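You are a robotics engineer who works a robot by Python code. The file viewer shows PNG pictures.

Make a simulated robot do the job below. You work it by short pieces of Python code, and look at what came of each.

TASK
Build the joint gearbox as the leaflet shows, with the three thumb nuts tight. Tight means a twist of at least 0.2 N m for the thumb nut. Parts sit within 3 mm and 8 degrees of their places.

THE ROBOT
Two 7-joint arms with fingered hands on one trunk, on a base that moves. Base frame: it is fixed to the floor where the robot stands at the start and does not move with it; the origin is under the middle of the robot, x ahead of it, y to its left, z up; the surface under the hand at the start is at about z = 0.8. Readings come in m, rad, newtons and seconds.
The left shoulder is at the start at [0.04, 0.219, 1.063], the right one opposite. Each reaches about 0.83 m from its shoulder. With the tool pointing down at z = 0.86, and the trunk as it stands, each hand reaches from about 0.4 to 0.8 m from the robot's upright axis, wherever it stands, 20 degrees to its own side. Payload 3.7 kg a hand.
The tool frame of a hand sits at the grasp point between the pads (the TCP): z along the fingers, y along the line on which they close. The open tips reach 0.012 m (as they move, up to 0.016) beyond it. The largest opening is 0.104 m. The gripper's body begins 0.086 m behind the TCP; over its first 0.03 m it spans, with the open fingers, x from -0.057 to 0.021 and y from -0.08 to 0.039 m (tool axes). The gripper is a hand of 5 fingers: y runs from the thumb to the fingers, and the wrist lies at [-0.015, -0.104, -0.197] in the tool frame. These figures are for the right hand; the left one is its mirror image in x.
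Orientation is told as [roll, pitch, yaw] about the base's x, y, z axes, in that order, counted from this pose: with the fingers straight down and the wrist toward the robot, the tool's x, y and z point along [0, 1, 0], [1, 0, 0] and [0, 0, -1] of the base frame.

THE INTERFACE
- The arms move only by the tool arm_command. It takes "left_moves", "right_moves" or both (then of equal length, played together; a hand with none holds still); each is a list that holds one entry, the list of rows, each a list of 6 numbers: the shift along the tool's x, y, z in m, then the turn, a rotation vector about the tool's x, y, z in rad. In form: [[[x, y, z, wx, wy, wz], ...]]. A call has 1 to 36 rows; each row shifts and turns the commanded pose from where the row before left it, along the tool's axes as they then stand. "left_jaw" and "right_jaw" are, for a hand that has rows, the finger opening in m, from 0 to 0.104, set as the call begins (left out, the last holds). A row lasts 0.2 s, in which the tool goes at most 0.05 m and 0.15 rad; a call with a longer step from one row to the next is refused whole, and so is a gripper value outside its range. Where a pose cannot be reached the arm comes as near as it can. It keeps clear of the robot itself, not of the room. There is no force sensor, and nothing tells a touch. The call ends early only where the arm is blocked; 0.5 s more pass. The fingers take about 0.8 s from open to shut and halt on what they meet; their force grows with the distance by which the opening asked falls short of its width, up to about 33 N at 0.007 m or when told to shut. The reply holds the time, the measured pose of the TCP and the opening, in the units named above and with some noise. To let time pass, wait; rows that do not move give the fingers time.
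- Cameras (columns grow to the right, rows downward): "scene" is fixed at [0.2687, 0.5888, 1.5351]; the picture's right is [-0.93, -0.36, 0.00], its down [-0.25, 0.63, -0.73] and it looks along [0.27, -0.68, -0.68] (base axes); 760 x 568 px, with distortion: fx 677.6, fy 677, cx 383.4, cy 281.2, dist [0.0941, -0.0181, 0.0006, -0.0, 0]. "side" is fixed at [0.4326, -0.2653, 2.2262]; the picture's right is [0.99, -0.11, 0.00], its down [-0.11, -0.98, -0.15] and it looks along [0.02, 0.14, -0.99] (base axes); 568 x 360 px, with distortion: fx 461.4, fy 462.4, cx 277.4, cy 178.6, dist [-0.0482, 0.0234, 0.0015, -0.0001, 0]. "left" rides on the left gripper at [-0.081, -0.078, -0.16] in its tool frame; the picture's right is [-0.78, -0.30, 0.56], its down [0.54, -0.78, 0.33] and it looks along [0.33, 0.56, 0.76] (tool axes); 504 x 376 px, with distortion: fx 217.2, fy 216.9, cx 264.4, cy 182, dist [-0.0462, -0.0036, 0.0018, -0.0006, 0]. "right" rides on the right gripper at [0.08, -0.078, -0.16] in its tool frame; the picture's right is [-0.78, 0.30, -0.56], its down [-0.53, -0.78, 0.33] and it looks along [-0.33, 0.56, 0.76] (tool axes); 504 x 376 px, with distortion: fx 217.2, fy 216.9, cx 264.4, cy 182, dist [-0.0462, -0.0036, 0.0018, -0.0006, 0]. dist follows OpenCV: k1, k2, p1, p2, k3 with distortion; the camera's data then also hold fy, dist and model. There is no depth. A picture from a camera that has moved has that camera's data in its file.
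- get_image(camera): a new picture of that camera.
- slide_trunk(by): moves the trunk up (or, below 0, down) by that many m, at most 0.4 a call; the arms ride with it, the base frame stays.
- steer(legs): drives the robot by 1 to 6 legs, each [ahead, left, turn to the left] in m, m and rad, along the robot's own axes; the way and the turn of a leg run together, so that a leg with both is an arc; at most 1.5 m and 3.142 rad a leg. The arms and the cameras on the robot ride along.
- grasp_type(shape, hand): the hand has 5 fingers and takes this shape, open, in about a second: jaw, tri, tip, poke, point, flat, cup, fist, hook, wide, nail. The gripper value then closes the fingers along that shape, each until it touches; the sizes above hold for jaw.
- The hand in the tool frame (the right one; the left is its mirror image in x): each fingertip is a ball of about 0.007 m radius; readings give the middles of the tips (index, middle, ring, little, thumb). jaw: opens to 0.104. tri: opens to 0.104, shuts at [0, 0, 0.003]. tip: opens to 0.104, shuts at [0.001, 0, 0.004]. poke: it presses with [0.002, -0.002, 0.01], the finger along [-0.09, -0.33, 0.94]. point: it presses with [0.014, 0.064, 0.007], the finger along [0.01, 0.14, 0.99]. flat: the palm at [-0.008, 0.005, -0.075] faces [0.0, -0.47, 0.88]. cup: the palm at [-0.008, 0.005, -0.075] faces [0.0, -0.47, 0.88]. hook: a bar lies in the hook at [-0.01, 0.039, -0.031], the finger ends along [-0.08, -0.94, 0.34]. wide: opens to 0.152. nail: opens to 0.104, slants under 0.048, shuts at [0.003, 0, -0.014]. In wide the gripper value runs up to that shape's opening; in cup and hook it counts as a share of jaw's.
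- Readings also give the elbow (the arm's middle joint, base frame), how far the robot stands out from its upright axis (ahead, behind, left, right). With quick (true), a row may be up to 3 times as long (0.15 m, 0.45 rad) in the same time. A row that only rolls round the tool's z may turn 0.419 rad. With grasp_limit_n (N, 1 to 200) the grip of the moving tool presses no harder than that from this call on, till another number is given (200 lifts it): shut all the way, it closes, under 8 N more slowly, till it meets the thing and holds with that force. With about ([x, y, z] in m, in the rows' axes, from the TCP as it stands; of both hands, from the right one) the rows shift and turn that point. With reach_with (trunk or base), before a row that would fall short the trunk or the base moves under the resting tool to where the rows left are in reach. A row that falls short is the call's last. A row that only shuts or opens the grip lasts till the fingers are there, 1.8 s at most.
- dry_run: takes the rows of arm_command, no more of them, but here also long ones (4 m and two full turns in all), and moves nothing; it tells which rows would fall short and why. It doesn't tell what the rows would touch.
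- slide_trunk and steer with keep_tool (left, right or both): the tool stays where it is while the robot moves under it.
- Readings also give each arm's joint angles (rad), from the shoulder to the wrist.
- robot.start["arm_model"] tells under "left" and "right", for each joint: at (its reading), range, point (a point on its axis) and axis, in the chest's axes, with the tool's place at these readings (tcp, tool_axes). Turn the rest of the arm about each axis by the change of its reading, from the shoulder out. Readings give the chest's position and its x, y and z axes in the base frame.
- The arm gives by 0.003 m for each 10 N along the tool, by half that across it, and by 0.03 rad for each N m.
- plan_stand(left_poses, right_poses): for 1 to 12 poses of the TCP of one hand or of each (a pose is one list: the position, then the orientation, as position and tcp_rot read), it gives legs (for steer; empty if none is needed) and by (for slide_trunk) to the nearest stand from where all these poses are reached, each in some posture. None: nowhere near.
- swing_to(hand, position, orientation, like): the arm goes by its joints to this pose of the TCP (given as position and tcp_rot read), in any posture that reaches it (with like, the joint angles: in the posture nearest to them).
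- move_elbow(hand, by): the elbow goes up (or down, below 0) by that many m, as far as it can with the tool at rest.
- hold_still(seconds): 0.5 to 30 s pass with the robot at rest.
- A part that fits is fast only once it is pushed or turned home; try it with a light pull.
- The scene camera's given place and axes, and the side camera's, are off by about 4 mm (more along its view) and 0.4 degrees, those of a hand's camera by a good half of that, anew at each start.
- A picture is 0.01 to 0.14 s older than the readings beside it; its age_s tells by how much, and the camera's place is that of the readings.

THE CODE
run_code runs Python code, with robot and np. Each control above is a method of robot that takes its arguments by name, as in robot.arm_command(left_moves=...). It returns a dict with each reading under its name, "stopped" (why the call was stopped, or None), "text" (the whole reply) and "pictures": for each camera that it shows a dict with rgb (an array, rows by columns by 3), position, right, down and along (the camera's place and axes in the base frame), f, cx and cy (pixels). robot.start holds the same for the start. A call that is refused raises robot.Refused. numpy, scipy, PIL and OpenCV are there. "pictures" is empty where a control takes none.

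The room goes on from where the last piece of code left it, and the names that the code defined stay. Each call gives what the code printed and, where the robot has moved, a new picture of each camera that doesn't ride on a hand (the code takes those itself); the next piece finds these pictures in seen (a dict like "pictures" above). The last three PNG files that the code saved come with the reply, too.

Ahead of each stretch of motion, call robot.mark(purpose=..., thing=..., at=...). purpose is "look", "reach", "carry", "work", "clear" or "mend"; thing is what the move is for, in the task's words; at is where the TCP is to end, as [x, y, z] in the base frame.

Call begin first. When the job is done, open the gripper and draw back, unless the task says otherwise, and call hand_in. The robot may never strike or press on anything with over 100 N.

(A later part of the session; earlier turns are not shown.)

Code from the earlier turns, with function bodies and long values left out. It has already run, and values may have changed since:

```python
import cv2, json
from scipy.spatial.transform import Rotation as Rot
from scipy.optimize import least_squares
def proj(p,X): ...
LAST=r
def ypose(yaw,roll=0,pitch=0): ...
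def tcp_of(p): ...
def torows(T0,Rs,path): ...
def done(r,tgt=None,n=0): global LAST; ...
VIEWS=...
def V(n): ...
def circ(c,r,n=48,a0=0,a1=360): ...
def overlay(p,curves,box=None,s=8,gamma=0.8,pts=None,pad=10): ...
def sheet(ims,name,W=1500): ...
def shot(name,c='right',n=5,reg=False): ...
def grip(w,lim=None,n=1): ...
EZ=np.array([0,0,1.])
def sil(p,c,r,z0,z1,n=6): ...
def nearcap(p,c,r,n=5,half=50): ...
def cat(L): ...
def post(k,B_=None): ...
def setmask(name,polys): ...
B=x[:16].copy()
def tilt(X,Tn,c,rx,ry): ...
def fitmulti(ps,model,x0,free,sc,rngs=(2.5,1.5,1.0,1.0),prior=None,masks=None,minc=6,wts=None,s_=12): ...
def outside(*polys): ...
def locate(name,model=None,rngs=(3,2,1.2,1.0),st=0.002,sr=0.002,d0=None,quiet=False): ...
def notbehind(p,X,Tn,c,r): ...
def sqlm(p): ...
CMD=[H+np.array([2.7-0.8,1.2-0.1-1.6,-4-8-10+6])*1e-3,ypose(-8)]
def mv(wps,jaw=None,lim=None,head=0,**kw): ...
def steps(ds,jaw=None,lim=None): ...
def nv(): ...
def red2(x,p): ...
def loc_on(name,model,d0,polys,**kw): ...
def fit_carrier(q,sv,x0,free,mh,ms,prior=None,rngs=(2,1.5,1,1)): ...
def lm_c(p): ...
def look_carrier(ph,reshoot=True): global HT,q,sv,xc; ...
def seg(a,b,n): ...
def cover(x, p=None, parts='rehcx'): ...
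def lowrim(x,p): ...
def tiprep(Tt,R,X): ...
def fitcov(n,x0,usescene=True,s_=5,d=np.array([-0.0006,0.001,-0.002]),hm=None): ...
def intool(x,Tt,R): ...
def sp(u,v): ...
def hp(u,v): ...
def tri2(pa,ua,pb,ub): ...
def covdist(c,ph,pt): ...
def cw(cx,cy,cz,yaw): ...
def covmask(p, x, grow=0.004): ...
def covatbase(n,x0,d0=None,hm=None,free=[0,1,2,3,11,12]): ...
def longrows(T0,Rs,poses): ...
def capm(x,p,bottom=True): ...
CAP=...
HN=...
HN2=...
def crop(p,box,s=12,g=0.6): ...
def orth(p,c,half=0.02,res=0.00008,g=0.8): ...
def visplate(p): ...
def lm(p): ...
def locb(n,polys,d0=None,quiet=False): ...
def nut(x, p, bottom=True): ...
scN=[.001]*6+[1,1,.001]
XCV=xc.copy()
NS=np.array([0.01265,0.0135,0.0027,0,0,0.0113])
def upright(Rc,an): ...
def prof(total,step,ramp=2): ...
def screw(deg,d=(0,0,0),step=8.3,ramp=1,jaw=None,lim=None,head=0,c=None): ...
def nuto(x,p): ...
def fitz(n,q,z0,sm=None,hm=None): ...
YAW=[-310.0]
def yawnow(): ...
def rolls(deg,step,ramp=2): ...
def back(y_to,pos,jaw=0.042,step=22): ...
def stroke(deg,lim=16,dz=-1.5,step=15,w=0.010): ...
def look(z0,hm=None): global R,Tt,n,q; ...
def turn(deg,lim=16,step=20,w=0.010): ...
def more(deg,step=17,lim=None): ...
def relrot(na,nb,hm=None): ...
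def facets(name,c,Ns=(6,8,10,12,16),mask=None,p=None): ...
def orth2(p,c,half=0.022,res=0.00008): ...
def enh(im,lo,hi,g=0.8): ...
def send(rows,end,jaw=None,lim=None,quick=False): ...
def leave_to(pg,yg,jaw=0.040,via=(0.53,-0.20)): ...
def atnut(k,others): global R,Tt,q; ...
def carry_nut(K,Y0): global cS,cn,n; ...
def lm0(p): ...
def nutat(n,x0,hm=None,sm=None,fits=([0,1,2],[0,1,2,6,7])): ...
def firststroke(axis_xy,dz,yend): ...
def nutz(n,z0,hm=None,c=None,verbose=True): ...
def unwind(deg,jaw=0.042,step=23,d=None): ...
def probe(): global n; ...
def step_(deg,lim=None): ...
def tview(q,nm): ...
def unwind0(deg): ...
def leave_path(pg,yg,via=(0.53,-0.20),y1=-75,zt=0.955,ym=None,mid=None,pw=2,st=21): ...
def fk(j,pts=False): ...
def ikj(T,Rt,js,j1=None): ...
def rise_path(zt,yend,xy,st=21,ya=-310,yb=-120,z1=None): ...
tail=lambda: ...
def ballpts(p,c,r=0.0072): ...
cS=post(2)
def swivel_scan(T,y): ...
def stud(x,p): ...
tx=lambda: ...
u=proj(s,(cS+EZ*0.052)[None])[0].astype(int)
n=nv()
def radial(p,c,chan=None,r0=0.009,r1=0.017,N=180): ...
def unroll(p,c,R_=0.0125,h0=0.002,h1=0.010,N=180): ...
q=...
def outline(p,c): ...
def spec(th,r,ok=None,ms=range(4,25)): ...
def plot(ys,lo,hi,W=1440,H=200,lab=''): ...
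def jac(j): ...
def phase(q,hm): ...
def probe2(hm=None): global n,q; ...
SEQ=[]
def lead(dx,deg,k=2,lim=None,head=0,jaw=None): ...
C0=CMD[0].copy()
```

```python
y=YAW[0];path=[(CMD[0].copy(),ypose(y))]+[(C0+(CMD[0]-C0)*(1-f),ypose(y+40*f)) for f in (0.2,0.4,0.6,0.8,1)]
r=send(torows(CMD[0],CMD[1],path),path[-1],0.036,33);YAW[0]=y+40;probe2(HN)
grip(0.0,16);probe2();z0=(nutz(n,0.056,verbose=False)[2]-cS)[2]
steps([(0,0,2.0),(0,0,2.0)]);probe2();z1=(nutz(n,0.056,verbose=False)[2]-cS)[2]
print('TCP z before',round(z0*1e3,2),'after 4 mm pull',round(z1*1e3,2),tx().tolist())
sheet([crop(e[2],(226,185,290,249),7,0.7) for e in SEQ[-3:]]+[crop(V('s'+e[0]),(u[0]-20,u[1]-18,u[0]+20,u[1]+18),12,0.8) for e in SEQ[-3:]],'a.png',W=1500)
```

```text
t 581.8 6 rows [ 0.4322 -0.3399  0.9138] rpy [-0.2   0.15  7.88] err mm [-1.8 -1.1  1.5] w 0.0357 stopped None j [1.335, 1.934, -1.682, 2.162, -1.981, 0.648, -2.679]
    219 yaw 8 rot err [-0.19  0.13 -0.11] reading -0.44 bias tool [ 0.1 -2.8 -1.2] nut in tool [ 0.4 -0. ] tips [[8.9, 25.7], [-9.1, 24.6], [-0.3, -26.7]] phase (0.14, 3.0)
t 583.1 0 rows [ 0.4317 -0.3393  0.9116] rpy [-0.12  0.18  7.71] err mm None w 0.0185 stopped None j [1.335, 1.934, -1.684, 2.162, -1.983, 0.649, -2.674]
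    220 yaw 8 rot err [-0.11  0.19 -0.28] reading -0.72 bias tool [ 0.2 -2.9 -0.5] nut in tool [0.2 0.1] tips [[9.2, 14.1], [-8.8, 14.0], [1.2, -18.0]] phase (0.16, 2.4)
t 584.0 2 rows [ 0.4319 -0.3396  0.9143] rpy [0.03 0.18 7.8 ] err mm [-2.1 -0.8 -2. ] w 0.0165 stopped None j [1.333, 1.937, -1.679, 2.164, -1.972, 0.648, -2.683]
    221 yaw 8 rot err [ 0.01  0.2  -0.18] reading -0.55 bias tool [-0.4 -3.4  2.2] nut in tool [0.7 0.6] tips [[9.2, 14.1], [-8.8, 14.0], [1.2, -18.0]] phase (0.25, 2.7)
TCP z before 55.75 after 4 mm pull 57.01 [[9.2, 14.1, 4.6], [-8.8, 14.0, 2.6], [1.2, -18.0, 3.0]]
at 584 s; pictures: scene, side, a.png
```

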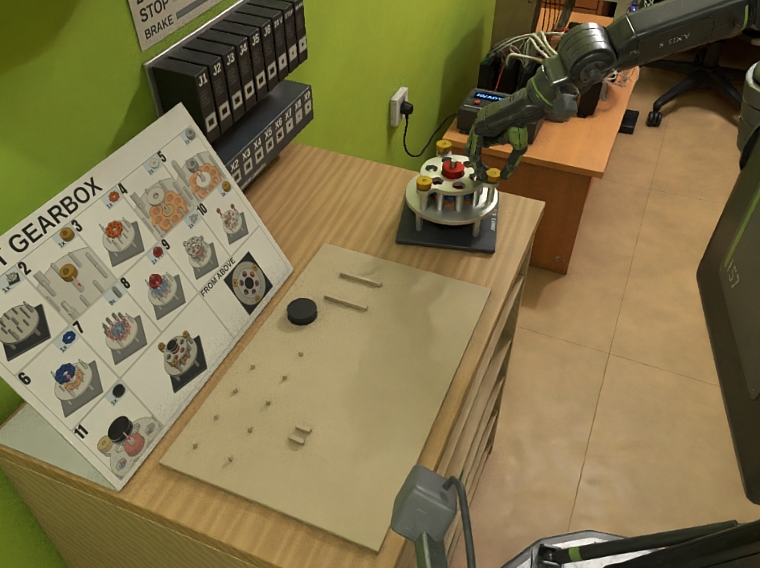

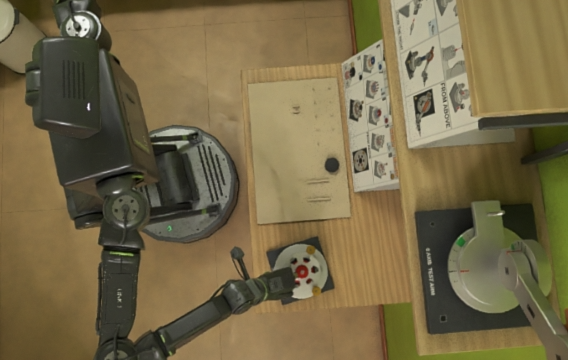

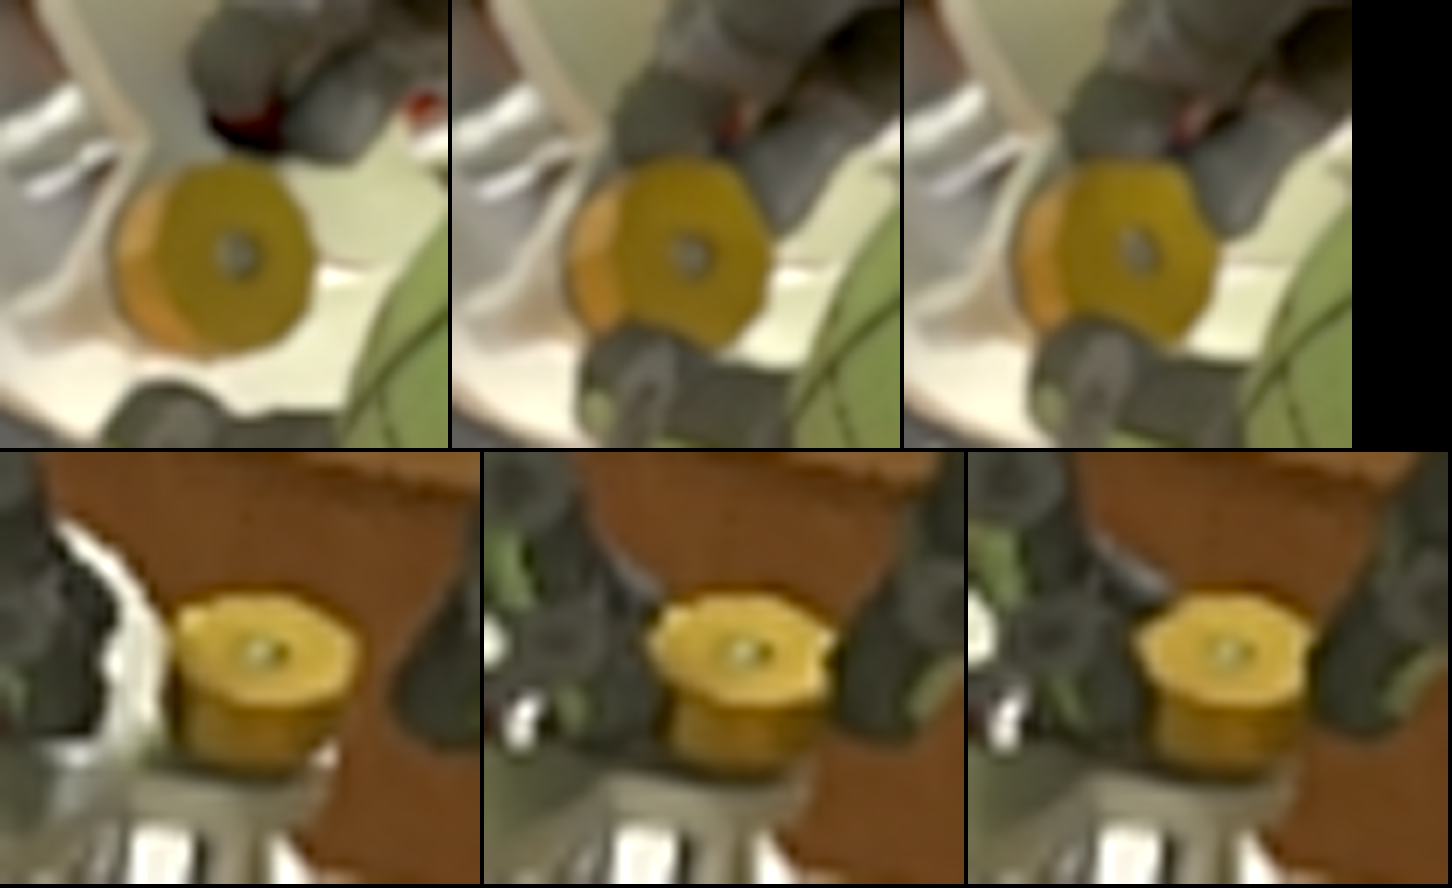

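```python
def zt_():
    global n
    n=nv();shot('r'+n,'right',8);z,q,Tt,R=nutz(n,0.056,verbose=False);return round((Tt-cS)[2]*1e3,2),np.round(R.T@(Tt-CMD[0])*1e3,1),tx().tolist()
done(robot.hold_still(seconds=1.0));print(zt_())
steps([(0,0,1.5),(0,0,1.5)]);print(zt_())
```

```text
t 585.0 0 rows [ 0.4316 -0.3395  0.9146] rpy [0.1  0.09 7.79] err mm None w 0.015 stopped None j [1.333, 1.941, -1.679, 2.164, -1.97, 0.644, -2.684]
(np.float64(57.41), array([-0.3, -3.7,  1.8]), [[8.8, 14.8, 4.7], [-10.0, 13.5, 3.6], [-0.6, -17.6, 3.0]])
t 585.7 2 rows [ 0.4311 -0.3398  0.914 ] rpy [0.19 0.13 7.77] err mm [-2.9 -1.  -5.3] w 0.0146 stopped None j [1.332, 1.943, -1.676, 2.166, -1.965, 0.646, -2.686]
(np.float64(57.83), array([-0.4, -3.7,  4.4]), [[8.8, 14.8, 4.7], [-10.0, 13.5, 3.6], [-0.6, -17.6, 3.0]])
at 586 s; pictures: scene, side
```

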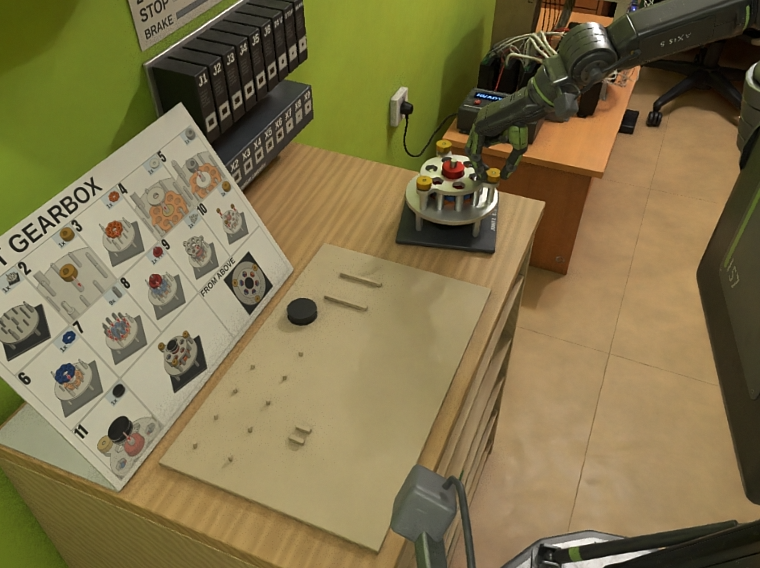

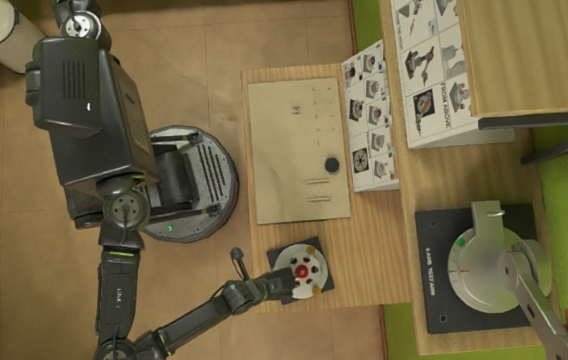

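```python
bc=np.array([-0.002,0.0003,0.0008])
pg=CAP[:3]-ypose(0)@np.array([0.0,0.0015,0.0])-bc
robot.mark(purpose='reach',thing='black cap',at=[float(v) for v in pg])
P0=CMD[0].copy()
r=mv([(np.r_[P0[:2],0.955],ypose(6)),(np.r_[0.55,-0.16,0.955],ypose(0)),(np.r_[pg[:2],0.885],ypose(0)),(pg,ypose(0))],jaw=0.060,lim=33,head=1,acc=0.014,vend=0.005,rnd=0.04);YAW[0]=0
n=nv();shot('r'+n,'right',6);shot('s'+n,'scene',6);print(r['right_fingertips'])
p=V('r'+n);s=V('s'+n);u=proj(s,CAP[None,:3])[0].astype(int)
sheet([overlay(p,[capm(CAP,p)[0]],box=(205,160,325,285),s=7),overlay(s,[capm(CAP,s)[0]],box=(u[0]-45,u[1]-45,u[0]+45,u[1]+35),s=10)],'a.png',W=1950)
```

```text
t 590.8 15 rows [ 0.6314 -0.0295  0.8199] rpy [-0.31  0.06 -0.12] err mm [-0.9 -0.9 -0. ] w 0.0604 stopped None j [1.204, 0.679, -1.583, 1.56, -2.506, 1.101, -1.808]
[[0.0087, 0.0374, 0.0032], [-0.0095, 0.0367, 0.0042], [-0.0248, -0.0067, -0.0548], [-0.0361, -0.0077, -0.0621], [-0.0003, -0.0376, 0.0028]]
at 591 s; pictures: scene, side, a.png
```

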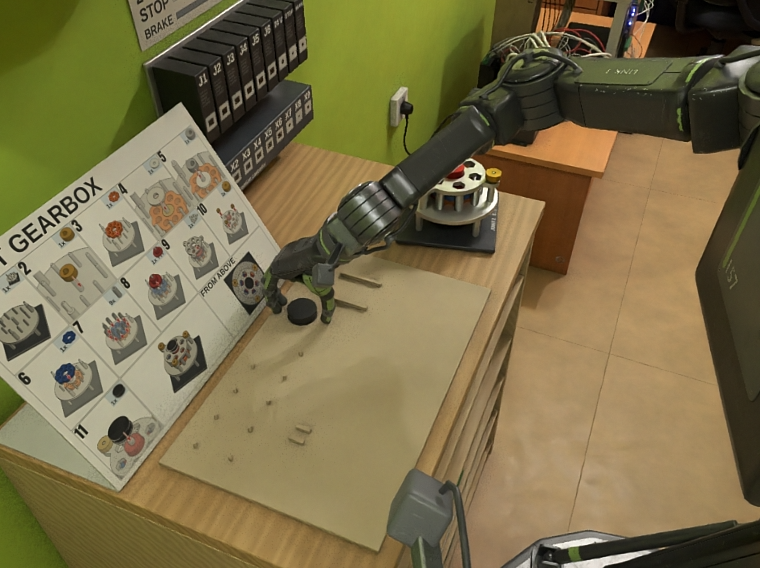

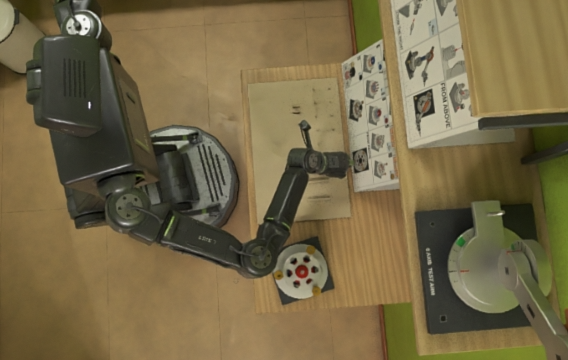

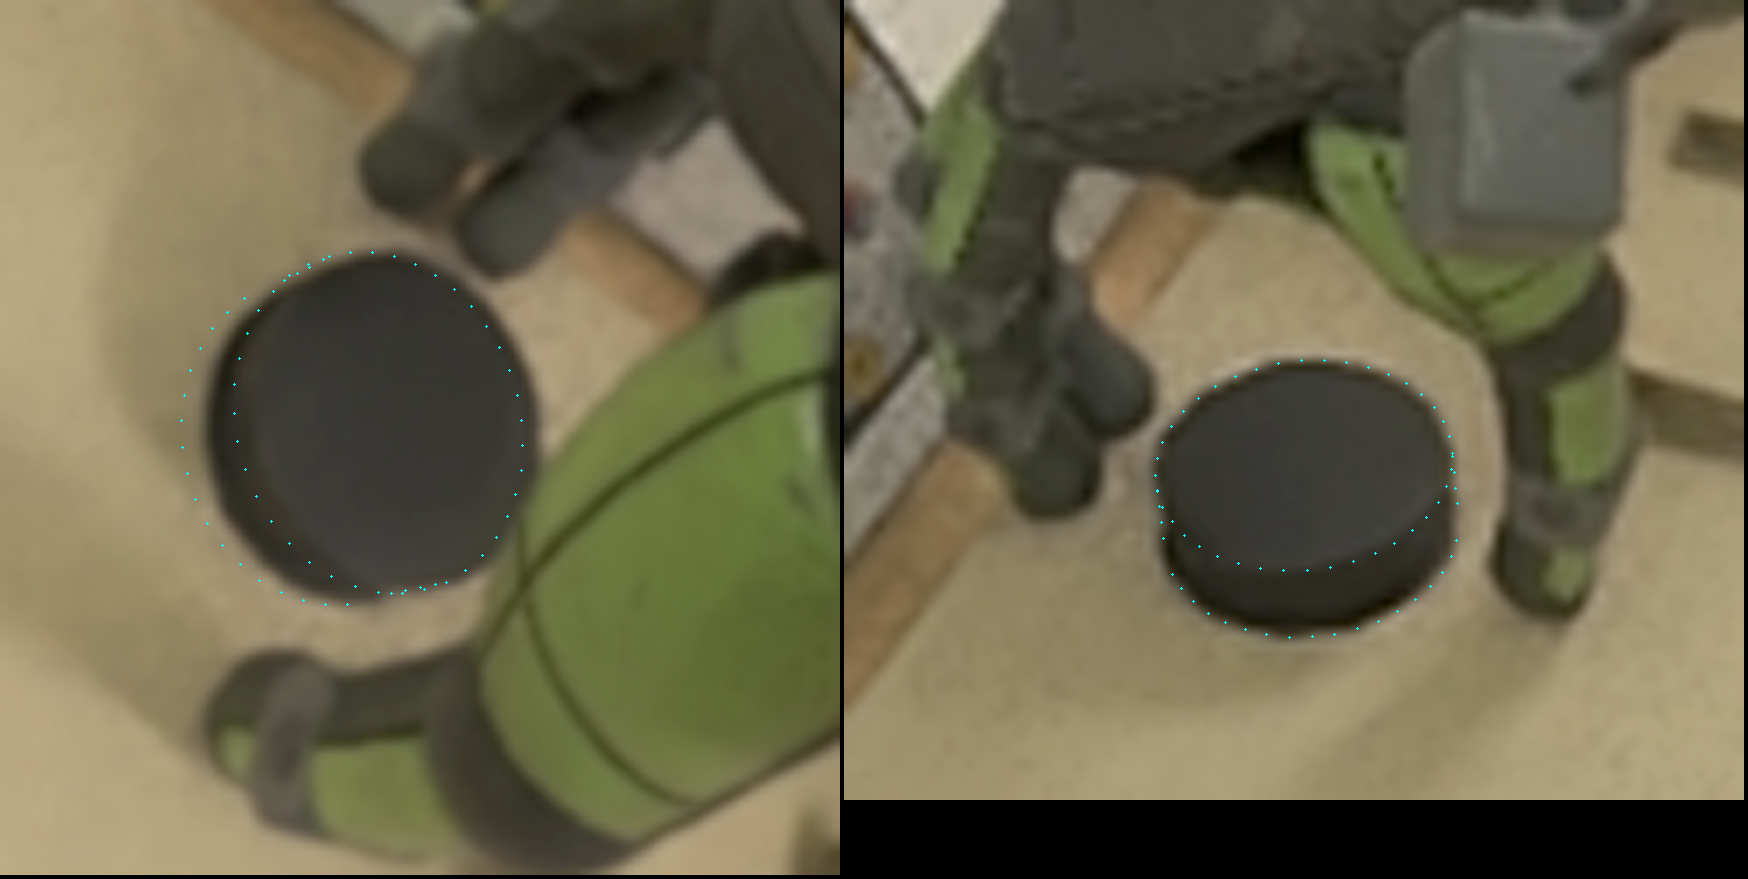

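```python
cv=lambda pts:[(205+a/7,160+b/7) for a,b in pts]
HC=cv([(455,600),(470,560),(520,470),(620,370),(840,260),(840,875),(190,875),(190,690),(260,630),(380,640)])
def capo(x,p):
    c=np.array(x[:3]);X,Tn=circ(c,x[3],48);d=p['position']-c;far=((X-c)[:,:2]@d[:2])/(x[3]*np.linalg.norm(d[:2]))<0.25
    return tilt(*cat([(X[far],Tn[far]),sil(p,c,x[3],c[2]-x[4]+0.002,c[2]-0.002,3),nearcap(p,c-EZ*x[4],x[3],18,75)]),c,x[5],x[6])
q,Tt,R,img=loc_on('r'+n,lambda p:capo(CAP,p),np.array([-0.001,0.002,0.0005]),[HC],s=9);tiprep(Tt,R,CAP)
tp=np.array(LAST['right_fingertips'])
sheet([img,overlay(s,[ballpts(s,Tt+R@tp[i],0.0068) for i in (0,1,4)],box=(u[0]-45,u[1]-30,u[0]+40,u[1]+25),s=12)],'a.png',W=1950)
```

```text
r224 shift [-1.1  2.3 -1. ] bias [-2.   1.4 -1. ] n 43 med 0.11
cover in tool [-1.1  1.5 -1.8] rpy [-0.31  0.06 -0.12] [ 0.6303 -0.0271  0.8189]
0 [36.   9.4 -5.1] r 37.2
1 [35.1 -8.8 -6. ] r 36.2
4 [-39.1   1.1  -4.5] r 39.1
at 591 s; pictures: a.png
```

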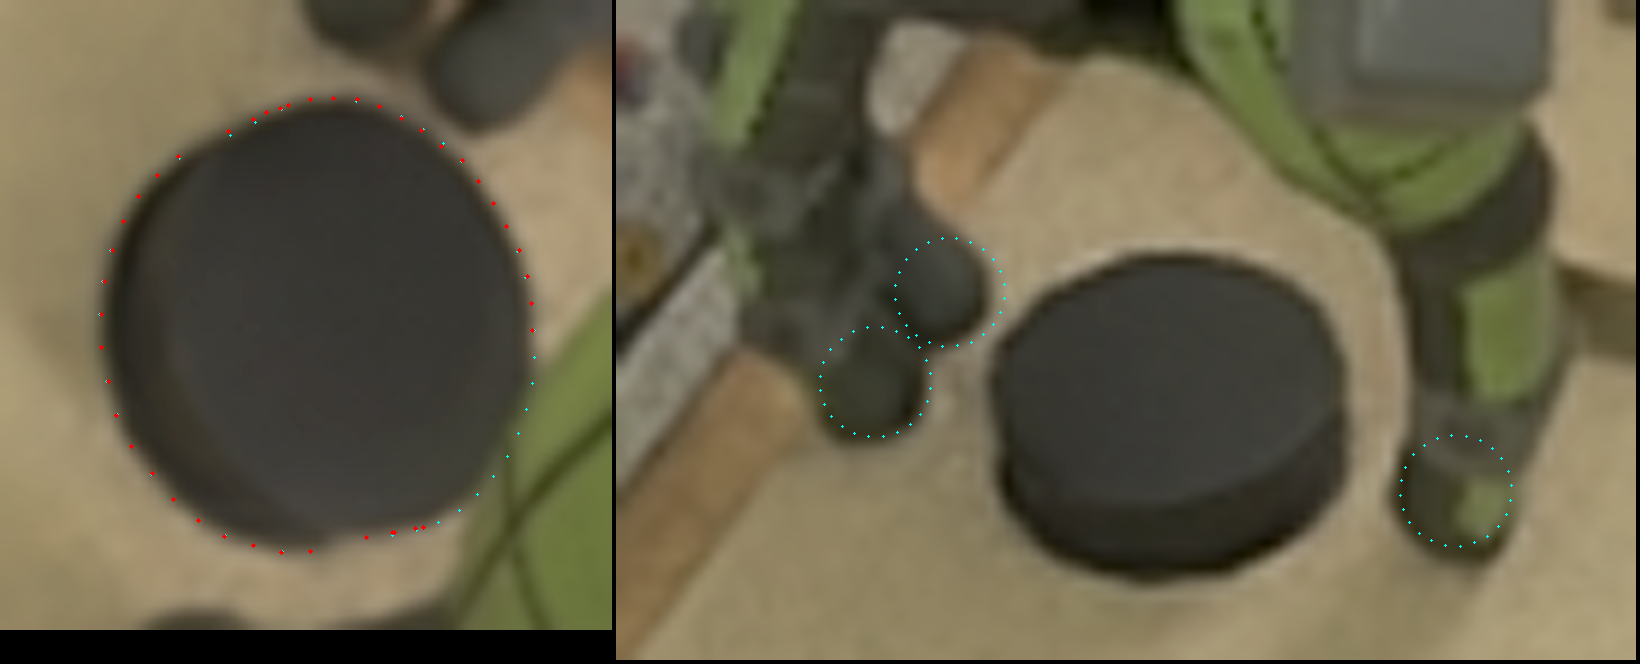

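```python
r=grip(0.028,18);print(r['right_fingertips'],r['right_gripper_width'])
cP=B[:3]+np.array([0.001,-0.0001,0]);cc=np.array([-0.0008,0.0015,-0.0018])
ph=cP+EZ*0.083-ypose(0)@cc-np.array([-0.0025,0.0,0.0003])
robot.mark(purpose='carry',thing='black cap',at=[float(v) for v in ph-EZ*0.0155])
P0=CMD[0].copy();zt=0.960
r=mv([(P0+EZ*0.05,ypose(0)),(np.r_[0.555,-0.18,zt-0.005],ypose(0)),(np.r_[ph[:2],zt],ypose(0)),(ph,ypose(0))],acc=0.012,vend=0.004,rnd=0.04)
print(r['right_fingertips'],r['right_gripper_width'])
n=nv();shot('r'+n,'right',6);shot('s'+n,'scene',8)
p=V('r'+n);s=V('s'+n);T,R=tcp_of(VIEWS['r'+n][0]);x0=np.r_[T+R@cc,CAP[3:]];u=proj(s,(cP+EZ*0.07)[None])[0].astype(int)
sheet([overlay(p,[capm(x0,p)[0]],box=(205,160,325,285),s=7),overlay(s,[capm(x0,s)[0]],box=(u[0]-40,u[1]-35,u[0]+40,u[1]+30),s=13)],'a.png',W=1950)
```

```text
t 592.1 0 rows [ 0.6315 -0.0291  0.8199] rpy [-0.29  0.09 -0.13] err mm None w 0.0333 stopped None j [1.204, 0.679, -1.583, 1.559, -2.505, 1.101, -1.81]
[[0.0086, 0.0229, 0.0039], [-0.0091, 0.0241, 0.0043], [-0.0255, -0.0064, -0.062], [-0.0364, -0.0065, -0.0671], [-0.0006, -0.0243, 0.0019]] 0.0333
t 595.8 13 rows [ 0.4961 -0.3381  0.9379] rpy [ 0.18  0.12 -0.24] err mm [-2.9 -1.7 -0.1] w 0.0332 stopped None j [1.297, 1.754, -1.501, 2.04, -2.004, 0.82, -2.478]
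[[0.0086, 0.0229, 0.0039], [-0.0099, 0.0239, 0.0039], [-0.0243, -0.0053, -0.0647], [-0.0371, -0.0051, -0.0703], [-0.001, -0.0243, 0.0021]] 0.0332
at 596 s; pictures: scene, side, a.png
```

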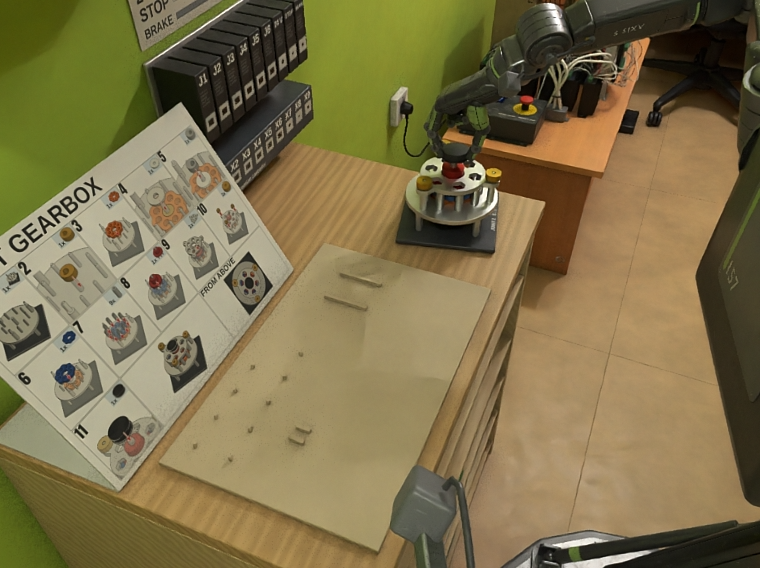

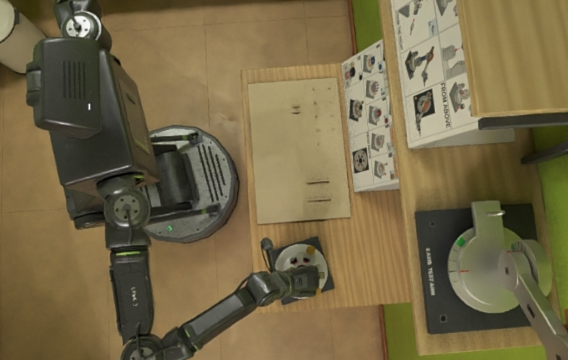

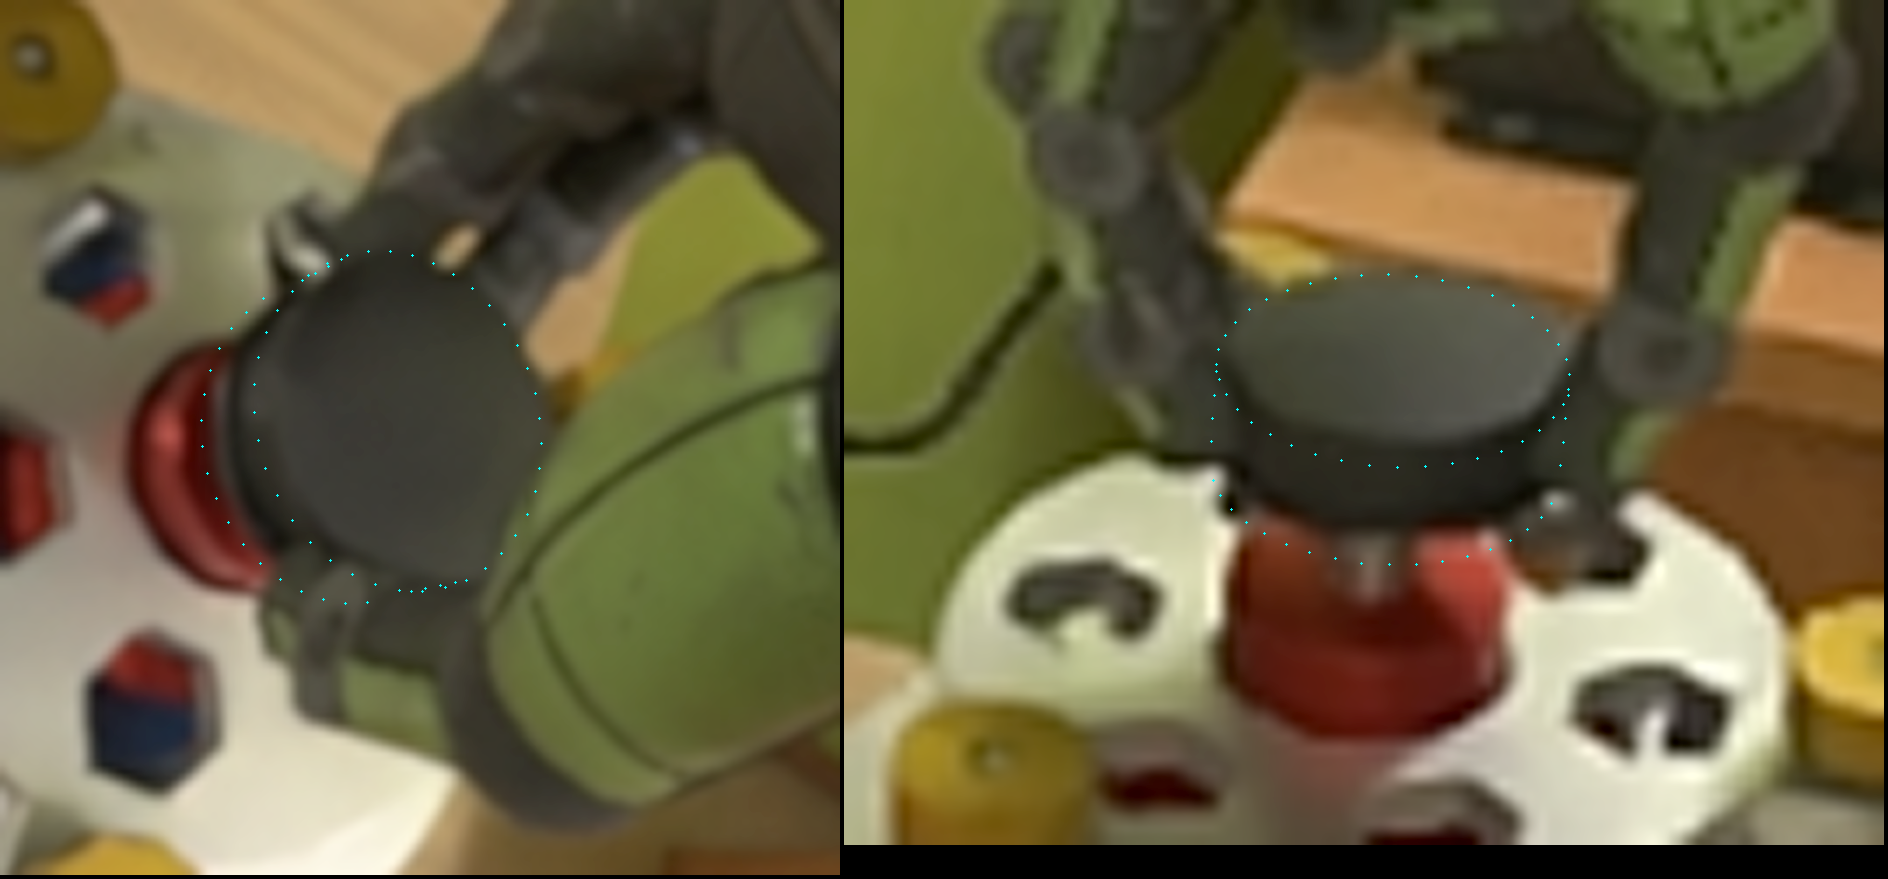

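```python
HC2=cv([(455,610),(490,560),(530,460),(620,350),(840,250),(840,875),(440,875),(440,760),(280,720),(250,600),(280,540),(350,555),(400,600)])
HF=cv([(320,250),(360,170),(480,50),(560,0),(840,0),(840,260),(720,140),(600,250),(520,360),(480,290),(400,240)])
def capat(n,x0,sm=None,fits=([0,1,2],[0,1,2,5,6])):
    T,R=tcp_of(VIEWS['r'+n][0]);p=V('r'+n)
    setmask('r'+n,[HC2,HF,[tuple(a) for a in proj(p,circ(x0[:3]-EZ*0.006,0.029,16)[0])],[tuple(a) for a in proj(p,circ(B[:3]+EZ*0.050,0.022,16)[0])]]+[[tuple(a) for a in proj(p,circ(post(k)+EZ*0.05,0.018,12)[0])] for k in range(3)]+[HN2])
    q=locate('r'+n,lambda p:cat([visplate(p),notbehind(p,*sqlm(p),XCV[:3]-EZ*0.004,0.082),cover(XCV,p,'rx')]),d0=np.zeros(3),rngs=(4,3,2,1.2,1),quiet=True);Tt=T+q['d'][:3]
    print('med',round(q['med'],2),'bias',np.round((Tt-CMD[0])*1e3,1),'TCP rel peg',np.round((Tt-cP)*1e3,1));s=V('s'+n)
    for fr in fits:
        x,med,im=fitmulti([q,s],capm,x0,fr,np.r_[[1e-3]*5,1,1],s_=11,masks=[outside(HC2),sm],minc=3,rngs=(3,2,1.5,1,1));x0=x
        print('rel peg',np.round((x[:3]-cP)*1e3,1),'tool',np.round(R.T@(x[:3]-Tt)*1e3,1),'R,H',np.round(x[3:5]*1e3,1),'tilt',np.round(x[5:7],1),round(med,2))
    return x,q,Tt,R,im
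x1=x0.copy();x1[5]=4;x1[1]-=0.001;x1[2]+=0.0005
x,q,Tt,R,im=capat(n,x1,fits=([0,1,2],[0,1,2,5,6],[0,1,2,4,5,6])); sheet(im+[q['fitimg'](3)],'a.png',W=1950)
```

```text
med 0.21 bias [-3.  -1.2 -0.4] TCP rel peg [-2.  -0.4 80.5]
rel peg [-1.1 -1.8 85.5] tool [-1.3  0.8 -5. ] R,H [21.8 14.1] tilt [4. 0.] 0.33
rel peg [-1.7 -1.2 86.6] tool [-0.8  0.2 -6.1] R,H [21.8 14.1] tilt [1.4 2.8] 0.21
rel peg [-1.6 -1.3 86.5] tool [-0.8  0.3 -6. ] R,H [21.8 14.3] tilt [1.3 3. ] 0.23
at 596 s; pictures: a.png
```

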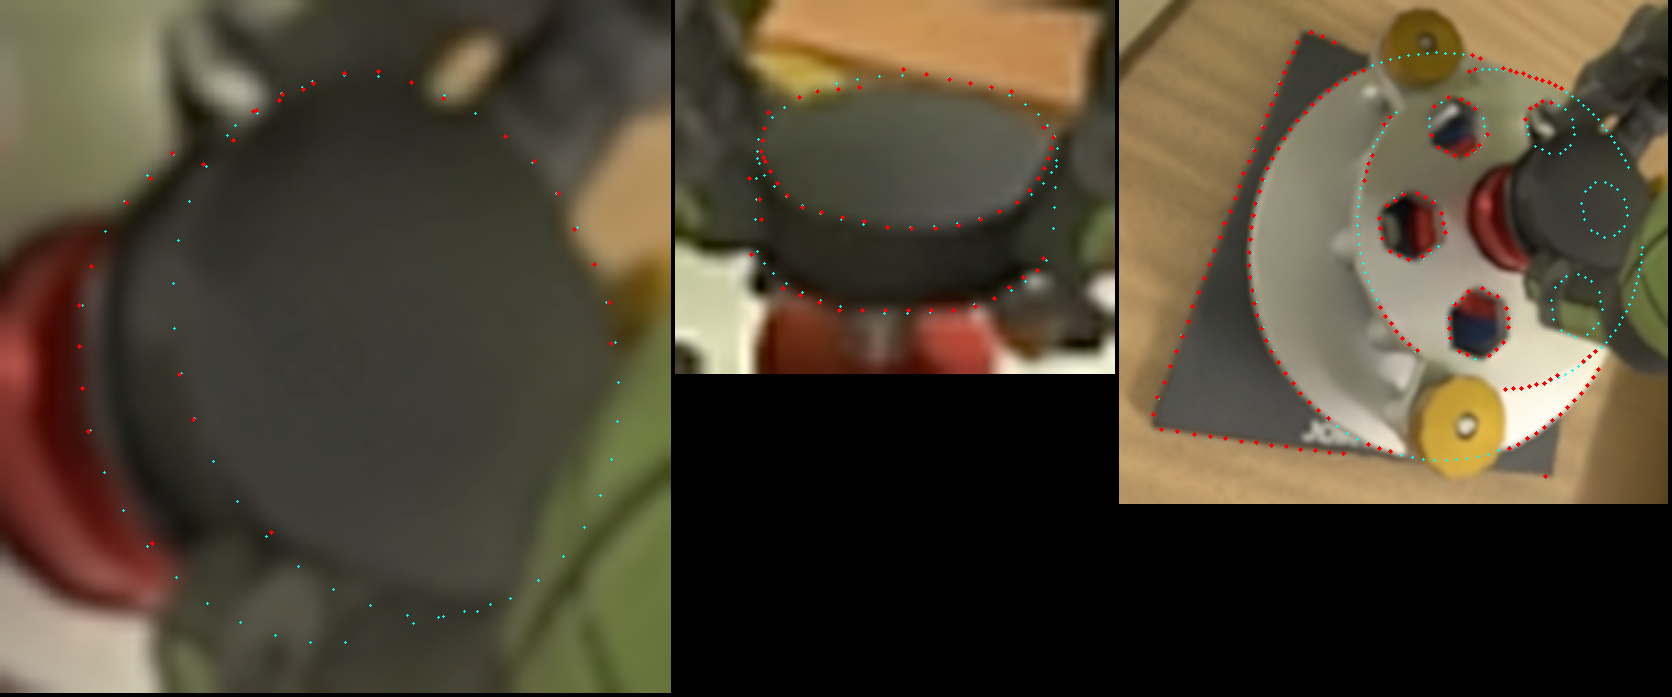

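```python
shot('r'+n,'right',16);shot('s'+n,'scene',24);p=V('r'+n);s=V('s'+n)
def zoom(p,box,sc,lo,hi,g=0.8):
    im=cv2.resize(p['rgb'][box[1]:box[3],box[0]:box[2]].astype(np.float32),None,fx=sc,fy=sc,interpolation=cv2.INTER_CUBIC);return enh(im,lo,hi,g)
bh=(228,188,292,252);bs=(u[0]-20,u[1]-20,u[0]+24,u[1]+16);print(bs)
sheet([zoom(p,bh,15,5,90),zoom(s,bs,22,5,130)],'a.png',W=1980)
```

```text
(np.int64(433), np.int64(137), np.int64(477), np.int64(173))
at 596 s; pictures: a.png
```

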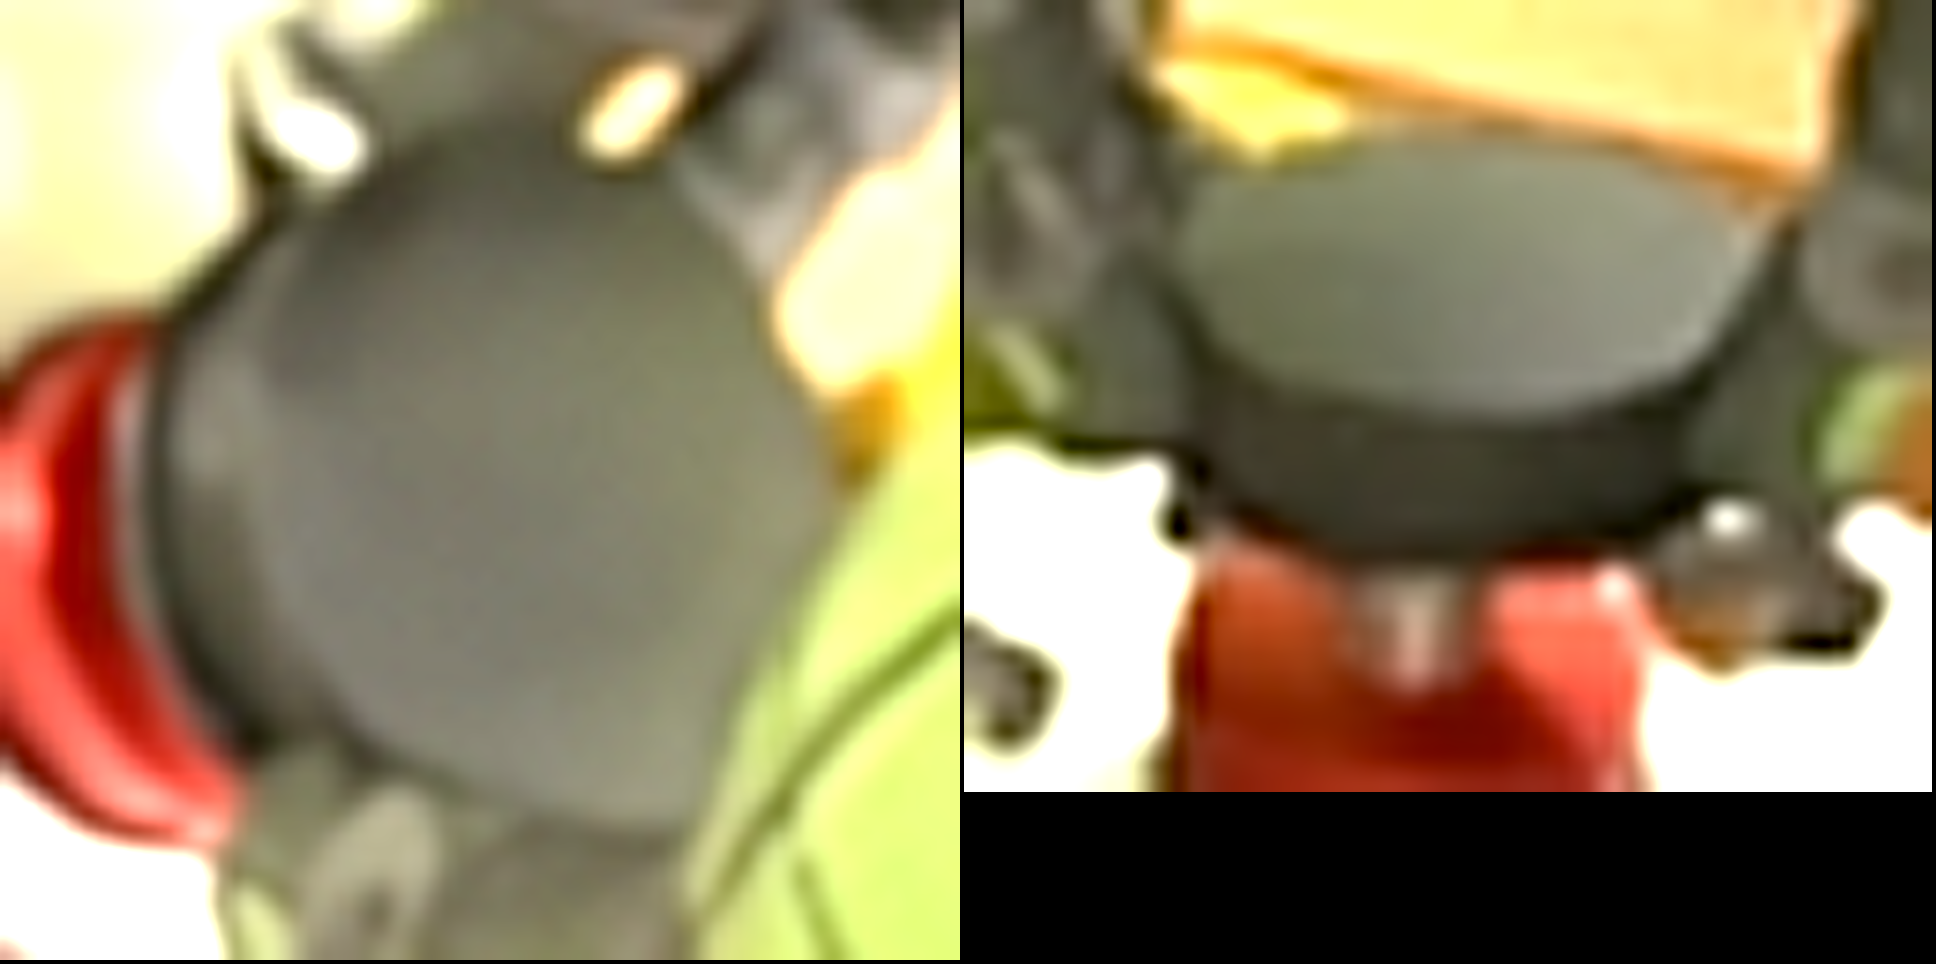

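```python
zh=lambda P:np.array(P,float)/15+np.array(bh[:2])-0.5
zs=lambda P:(np.array(P,float)-[964,0])/22+np.array(bs[:2])-0.5
htop=zh([(268,340),(250,450),(262,580),(310,690),(390,765),(500,810),(610,832),(680,828),(828,470),(780,340),(735,250),(680,185),(380,165),(310,240)])
hbot=zh([(165,320),(145,420),(148,540),(180,650),(235,740),(205,255)])
stop=zs([(1180,240),(1200,320),(1280,385),(1400,415),(1520,425),(1640,400),(1720,335),(1762,250),(1700,185),(1600,145),(1480,125),(1370,132),(1260,165)])
sbot=zs([(1215,510),(1300,550),(1420,570),(1540,565),(1640,540),(1700,505)])
def rims(x):
    c=np.array(x[:3]);a=tilt(*circ(c,x[3],360),c,x[5],x[6])[0];b=tilt(*circ(c-EZ*x[4],x[3],360),c,x[5],x[6])[0];return a,b
def sd(uv,P):
    d=P[:,None]-uv[None];i=np.linalg.norm(d,axis=2).argmin(1);t=uv[(i+1)%len(uv)]-uv[i-1];t/=np.linalg.norm(t,axis=1)[:,None];e=P-uv[i];return e[:,0]*t[:,1]-e[:,1]*t[:,0]
def capfit(x0,fr,q,s,pts):
    def f(y):
        x=x0.copy();x[fr]=y;a,b=rims(x);return np.concatenate([sd(proj(v,c),P) for (v,c),P in zip(((q,a),(q,b),(s,a),(s,b)),pts) if len(P)])
    o=least_squares(f,x0[fr],x_scale=np.r_[[1e-3]*5,1,1][fr],diff_step=1e-4,loss='soft_l1',f_scale=0.3);x=x0.copy();x[fr]=o.x
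    Rm=Rot.from_rotvec(np.radians([x[5],x[6],0])).as_matrix();bot=x[:3]-Rm@EZ*x[4]
    print('top rel peg',np.round((x[:3]-cP)*1e3,1),'bottom',np.round((bot-cP)*1e3,1),'R,H',np.round(x[3:5]*1e3,1),'tilt',np.round(x[5:7],1),'rms',round(np.sqrt(np.mean(o.fun**2)),2));return x
x1=x.copy();x1[3:5]=CAP[3:5];x1[5:7]=[2,2]
for fr in ([0,1,2,5,6],[0,1,2,3,5,6],[0,1,2,3,4,5,6]): x=capfit(x1,fr,q,s,(htop,hbot,stop,sbot))
def dots(im,uv,box,sc,col=(0,255,255)):
    for a,b in uv: cv2.circle(im,(int((a-box[0]+.5)*sc),int((b-box[1]+.5)*sc)),2,col,-1)
    return im
a,b=rims(x);A=np.r_[a[::8],b[::8]];pgm=np.r_[circ(cP+EZ*0.0534,0.0055,16)[0],circ(cP+EZ*0.0534,0.0174,40)[0]]
sheet([dots(dots(zoom(p,bh,15,5,140),proj(q,A),bh,15),proj(q,pgm),bh,15,(0,0,255)),dots(dots(zoom(s,bs,22,5,180),proj(s,A),bs,22),proj(s,pgm),bs,22,(0,0,255))],'a.png',W=1980)
```

```text
top rel peg [-0.2 -3.  84.4] bottom [-0.8 -2.2 70.3] R,H [21.8 14.1] tilt [3.6 2.4] rms 0.73
top rel peg [-0.7 -2.  85.1] bottom [-0.6 -1.7 70.9] R,H [20.8 14.1] tilt [ 1.3 -0.4] rms 0.55
top rel peg [-0.6 -2.2 84.5] bottom [-0.7 -1.9 72. ] R,H [21.1 12.5] tilt [1.6 0.4] rms 0.45
at 596 s; pictures: a.png
```

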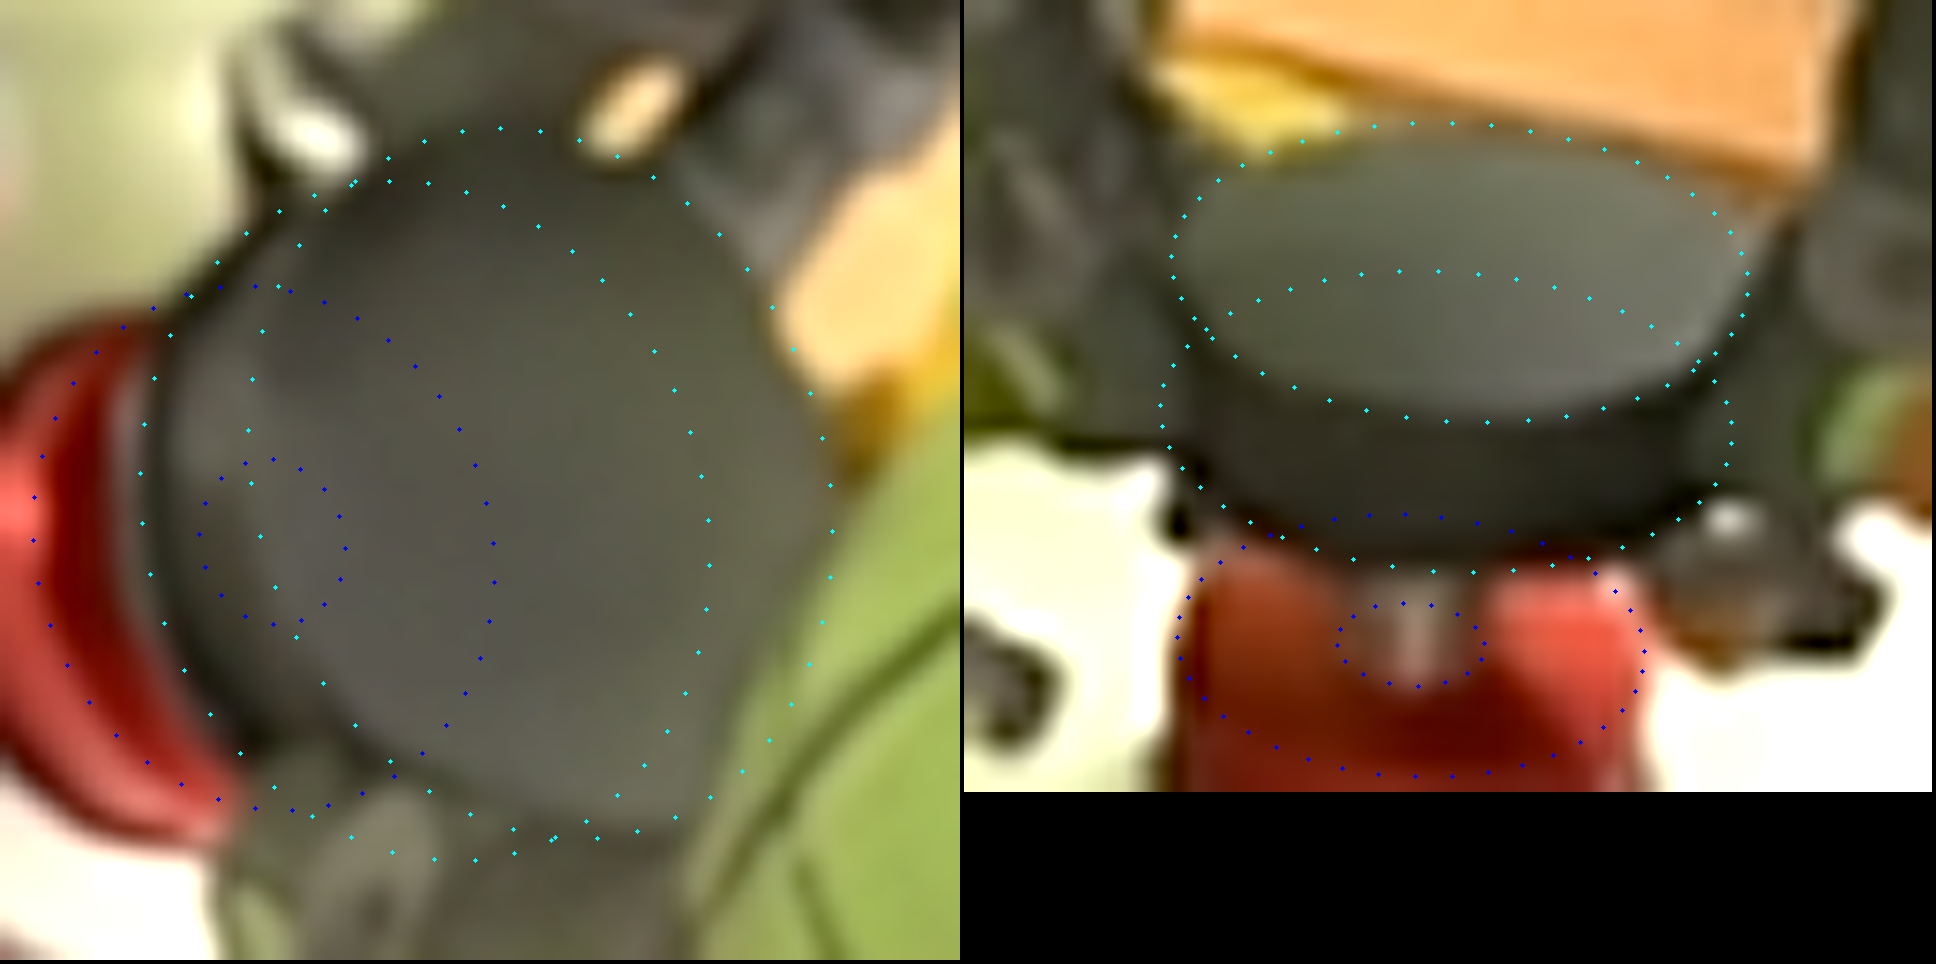

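```python
xc=x.copy();Tprev=Tt.copy()
r=steps([(0.8,1.9,-2),(0,0,-2.5),(0,0,-2),(0,0,-1.5),(0,0,-1.5),(0,0,-1.5)]);print(r['right_fingertips'],r['right_gripper_width'])
def caplook(xg):
    global n,q,Tt,R,s,p
    n=nv();shot('r'+n,'right',8);shot('s'+n,'scene',12)
    _,q,Tt,R,im=capat(n,xg,fits=()) if False else (None,)*5
    T,R=tcp_of(VIEWS['r'+n][0]);p=V('r'+n);s=V('s'+n)
    setmask('r'+n,[HC2,HF,[tuple(a) for a in proj(p,circ(xg[:3]-EZ*0.006,0.029,16)[0])],[tuple(a) for a in proj(p,circ(B[:3]+EZ*0.050,0.022,16)[0])]]+[[tuple(a) for a in proj(p,circ(post(k)+EZ*0.05,0.018,12)[0])] for k in range(3)]+[HN2])
    q=locate('r'+n,lambda p:cat([visplate(p),notbehind(p,*sqlm(p),XCV[:3]-EZ*0.004,0.082),cover(XCV,p,'rx')]),d0=np.zeros(3),rngs=(4,3,2,1.2,1),quiet=True);Tt=T+q['d'][:3]
    print('med',round(q['med'],2),'bias',np.round((Tt-CMD[0])*1e3,1),'TCP rel peg',np.round((Tt-cP)*1e3,1))
    xx=xc.copy();xx[:3]+=Tt-Tprev;a,b=rims(xx);A=np.r_[a[::8],b[::8]];print('cap top if fixed in hand',np.round((xx[:3]-cP)*1e3,1))
    sheet([dots(zoom(p,bh,15,5,140),proj(q,A),bh,15),dots(dots(zoom(s,bs,22,5,180),proj(s,A),bs,22),proj(s,pgm[16:]),bs,22,(0,0,255))],'a.png',W=1980);return xx
bs=(433,143,477,183)
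xg=xc.copy();xg[2]-=0.011;xx=caplook(xg)
```

```text
t 597.3 6 rows [ 0.4977 -0.335   0.9264] rpy [ 0.04  0.04 -0.3 ] err mm [-2.1 -0.6 -0.6] w 0.0327 stopped None j [1.278, 1.738, -1.522, 2.033, -2.042, 0.792, -2.445]
[[0.0086, 0.0229, 0.0039], [-0.0098, 0.0224, 0.0038], [-0.0256, -0.004, -0.0665], [-0.0371, -0.0051, -0.0703], [0.0002, -0.0241, 0.0033]] 0.0327
med 0.28 bias [-2.3 -0.7 -0.4] TCP rel peg [-0.5  2.1 69.5]
cap top if fixed in hand [ 0.9  0.2 73.5]
at 597 s; pictures: scene, side, a.png
```

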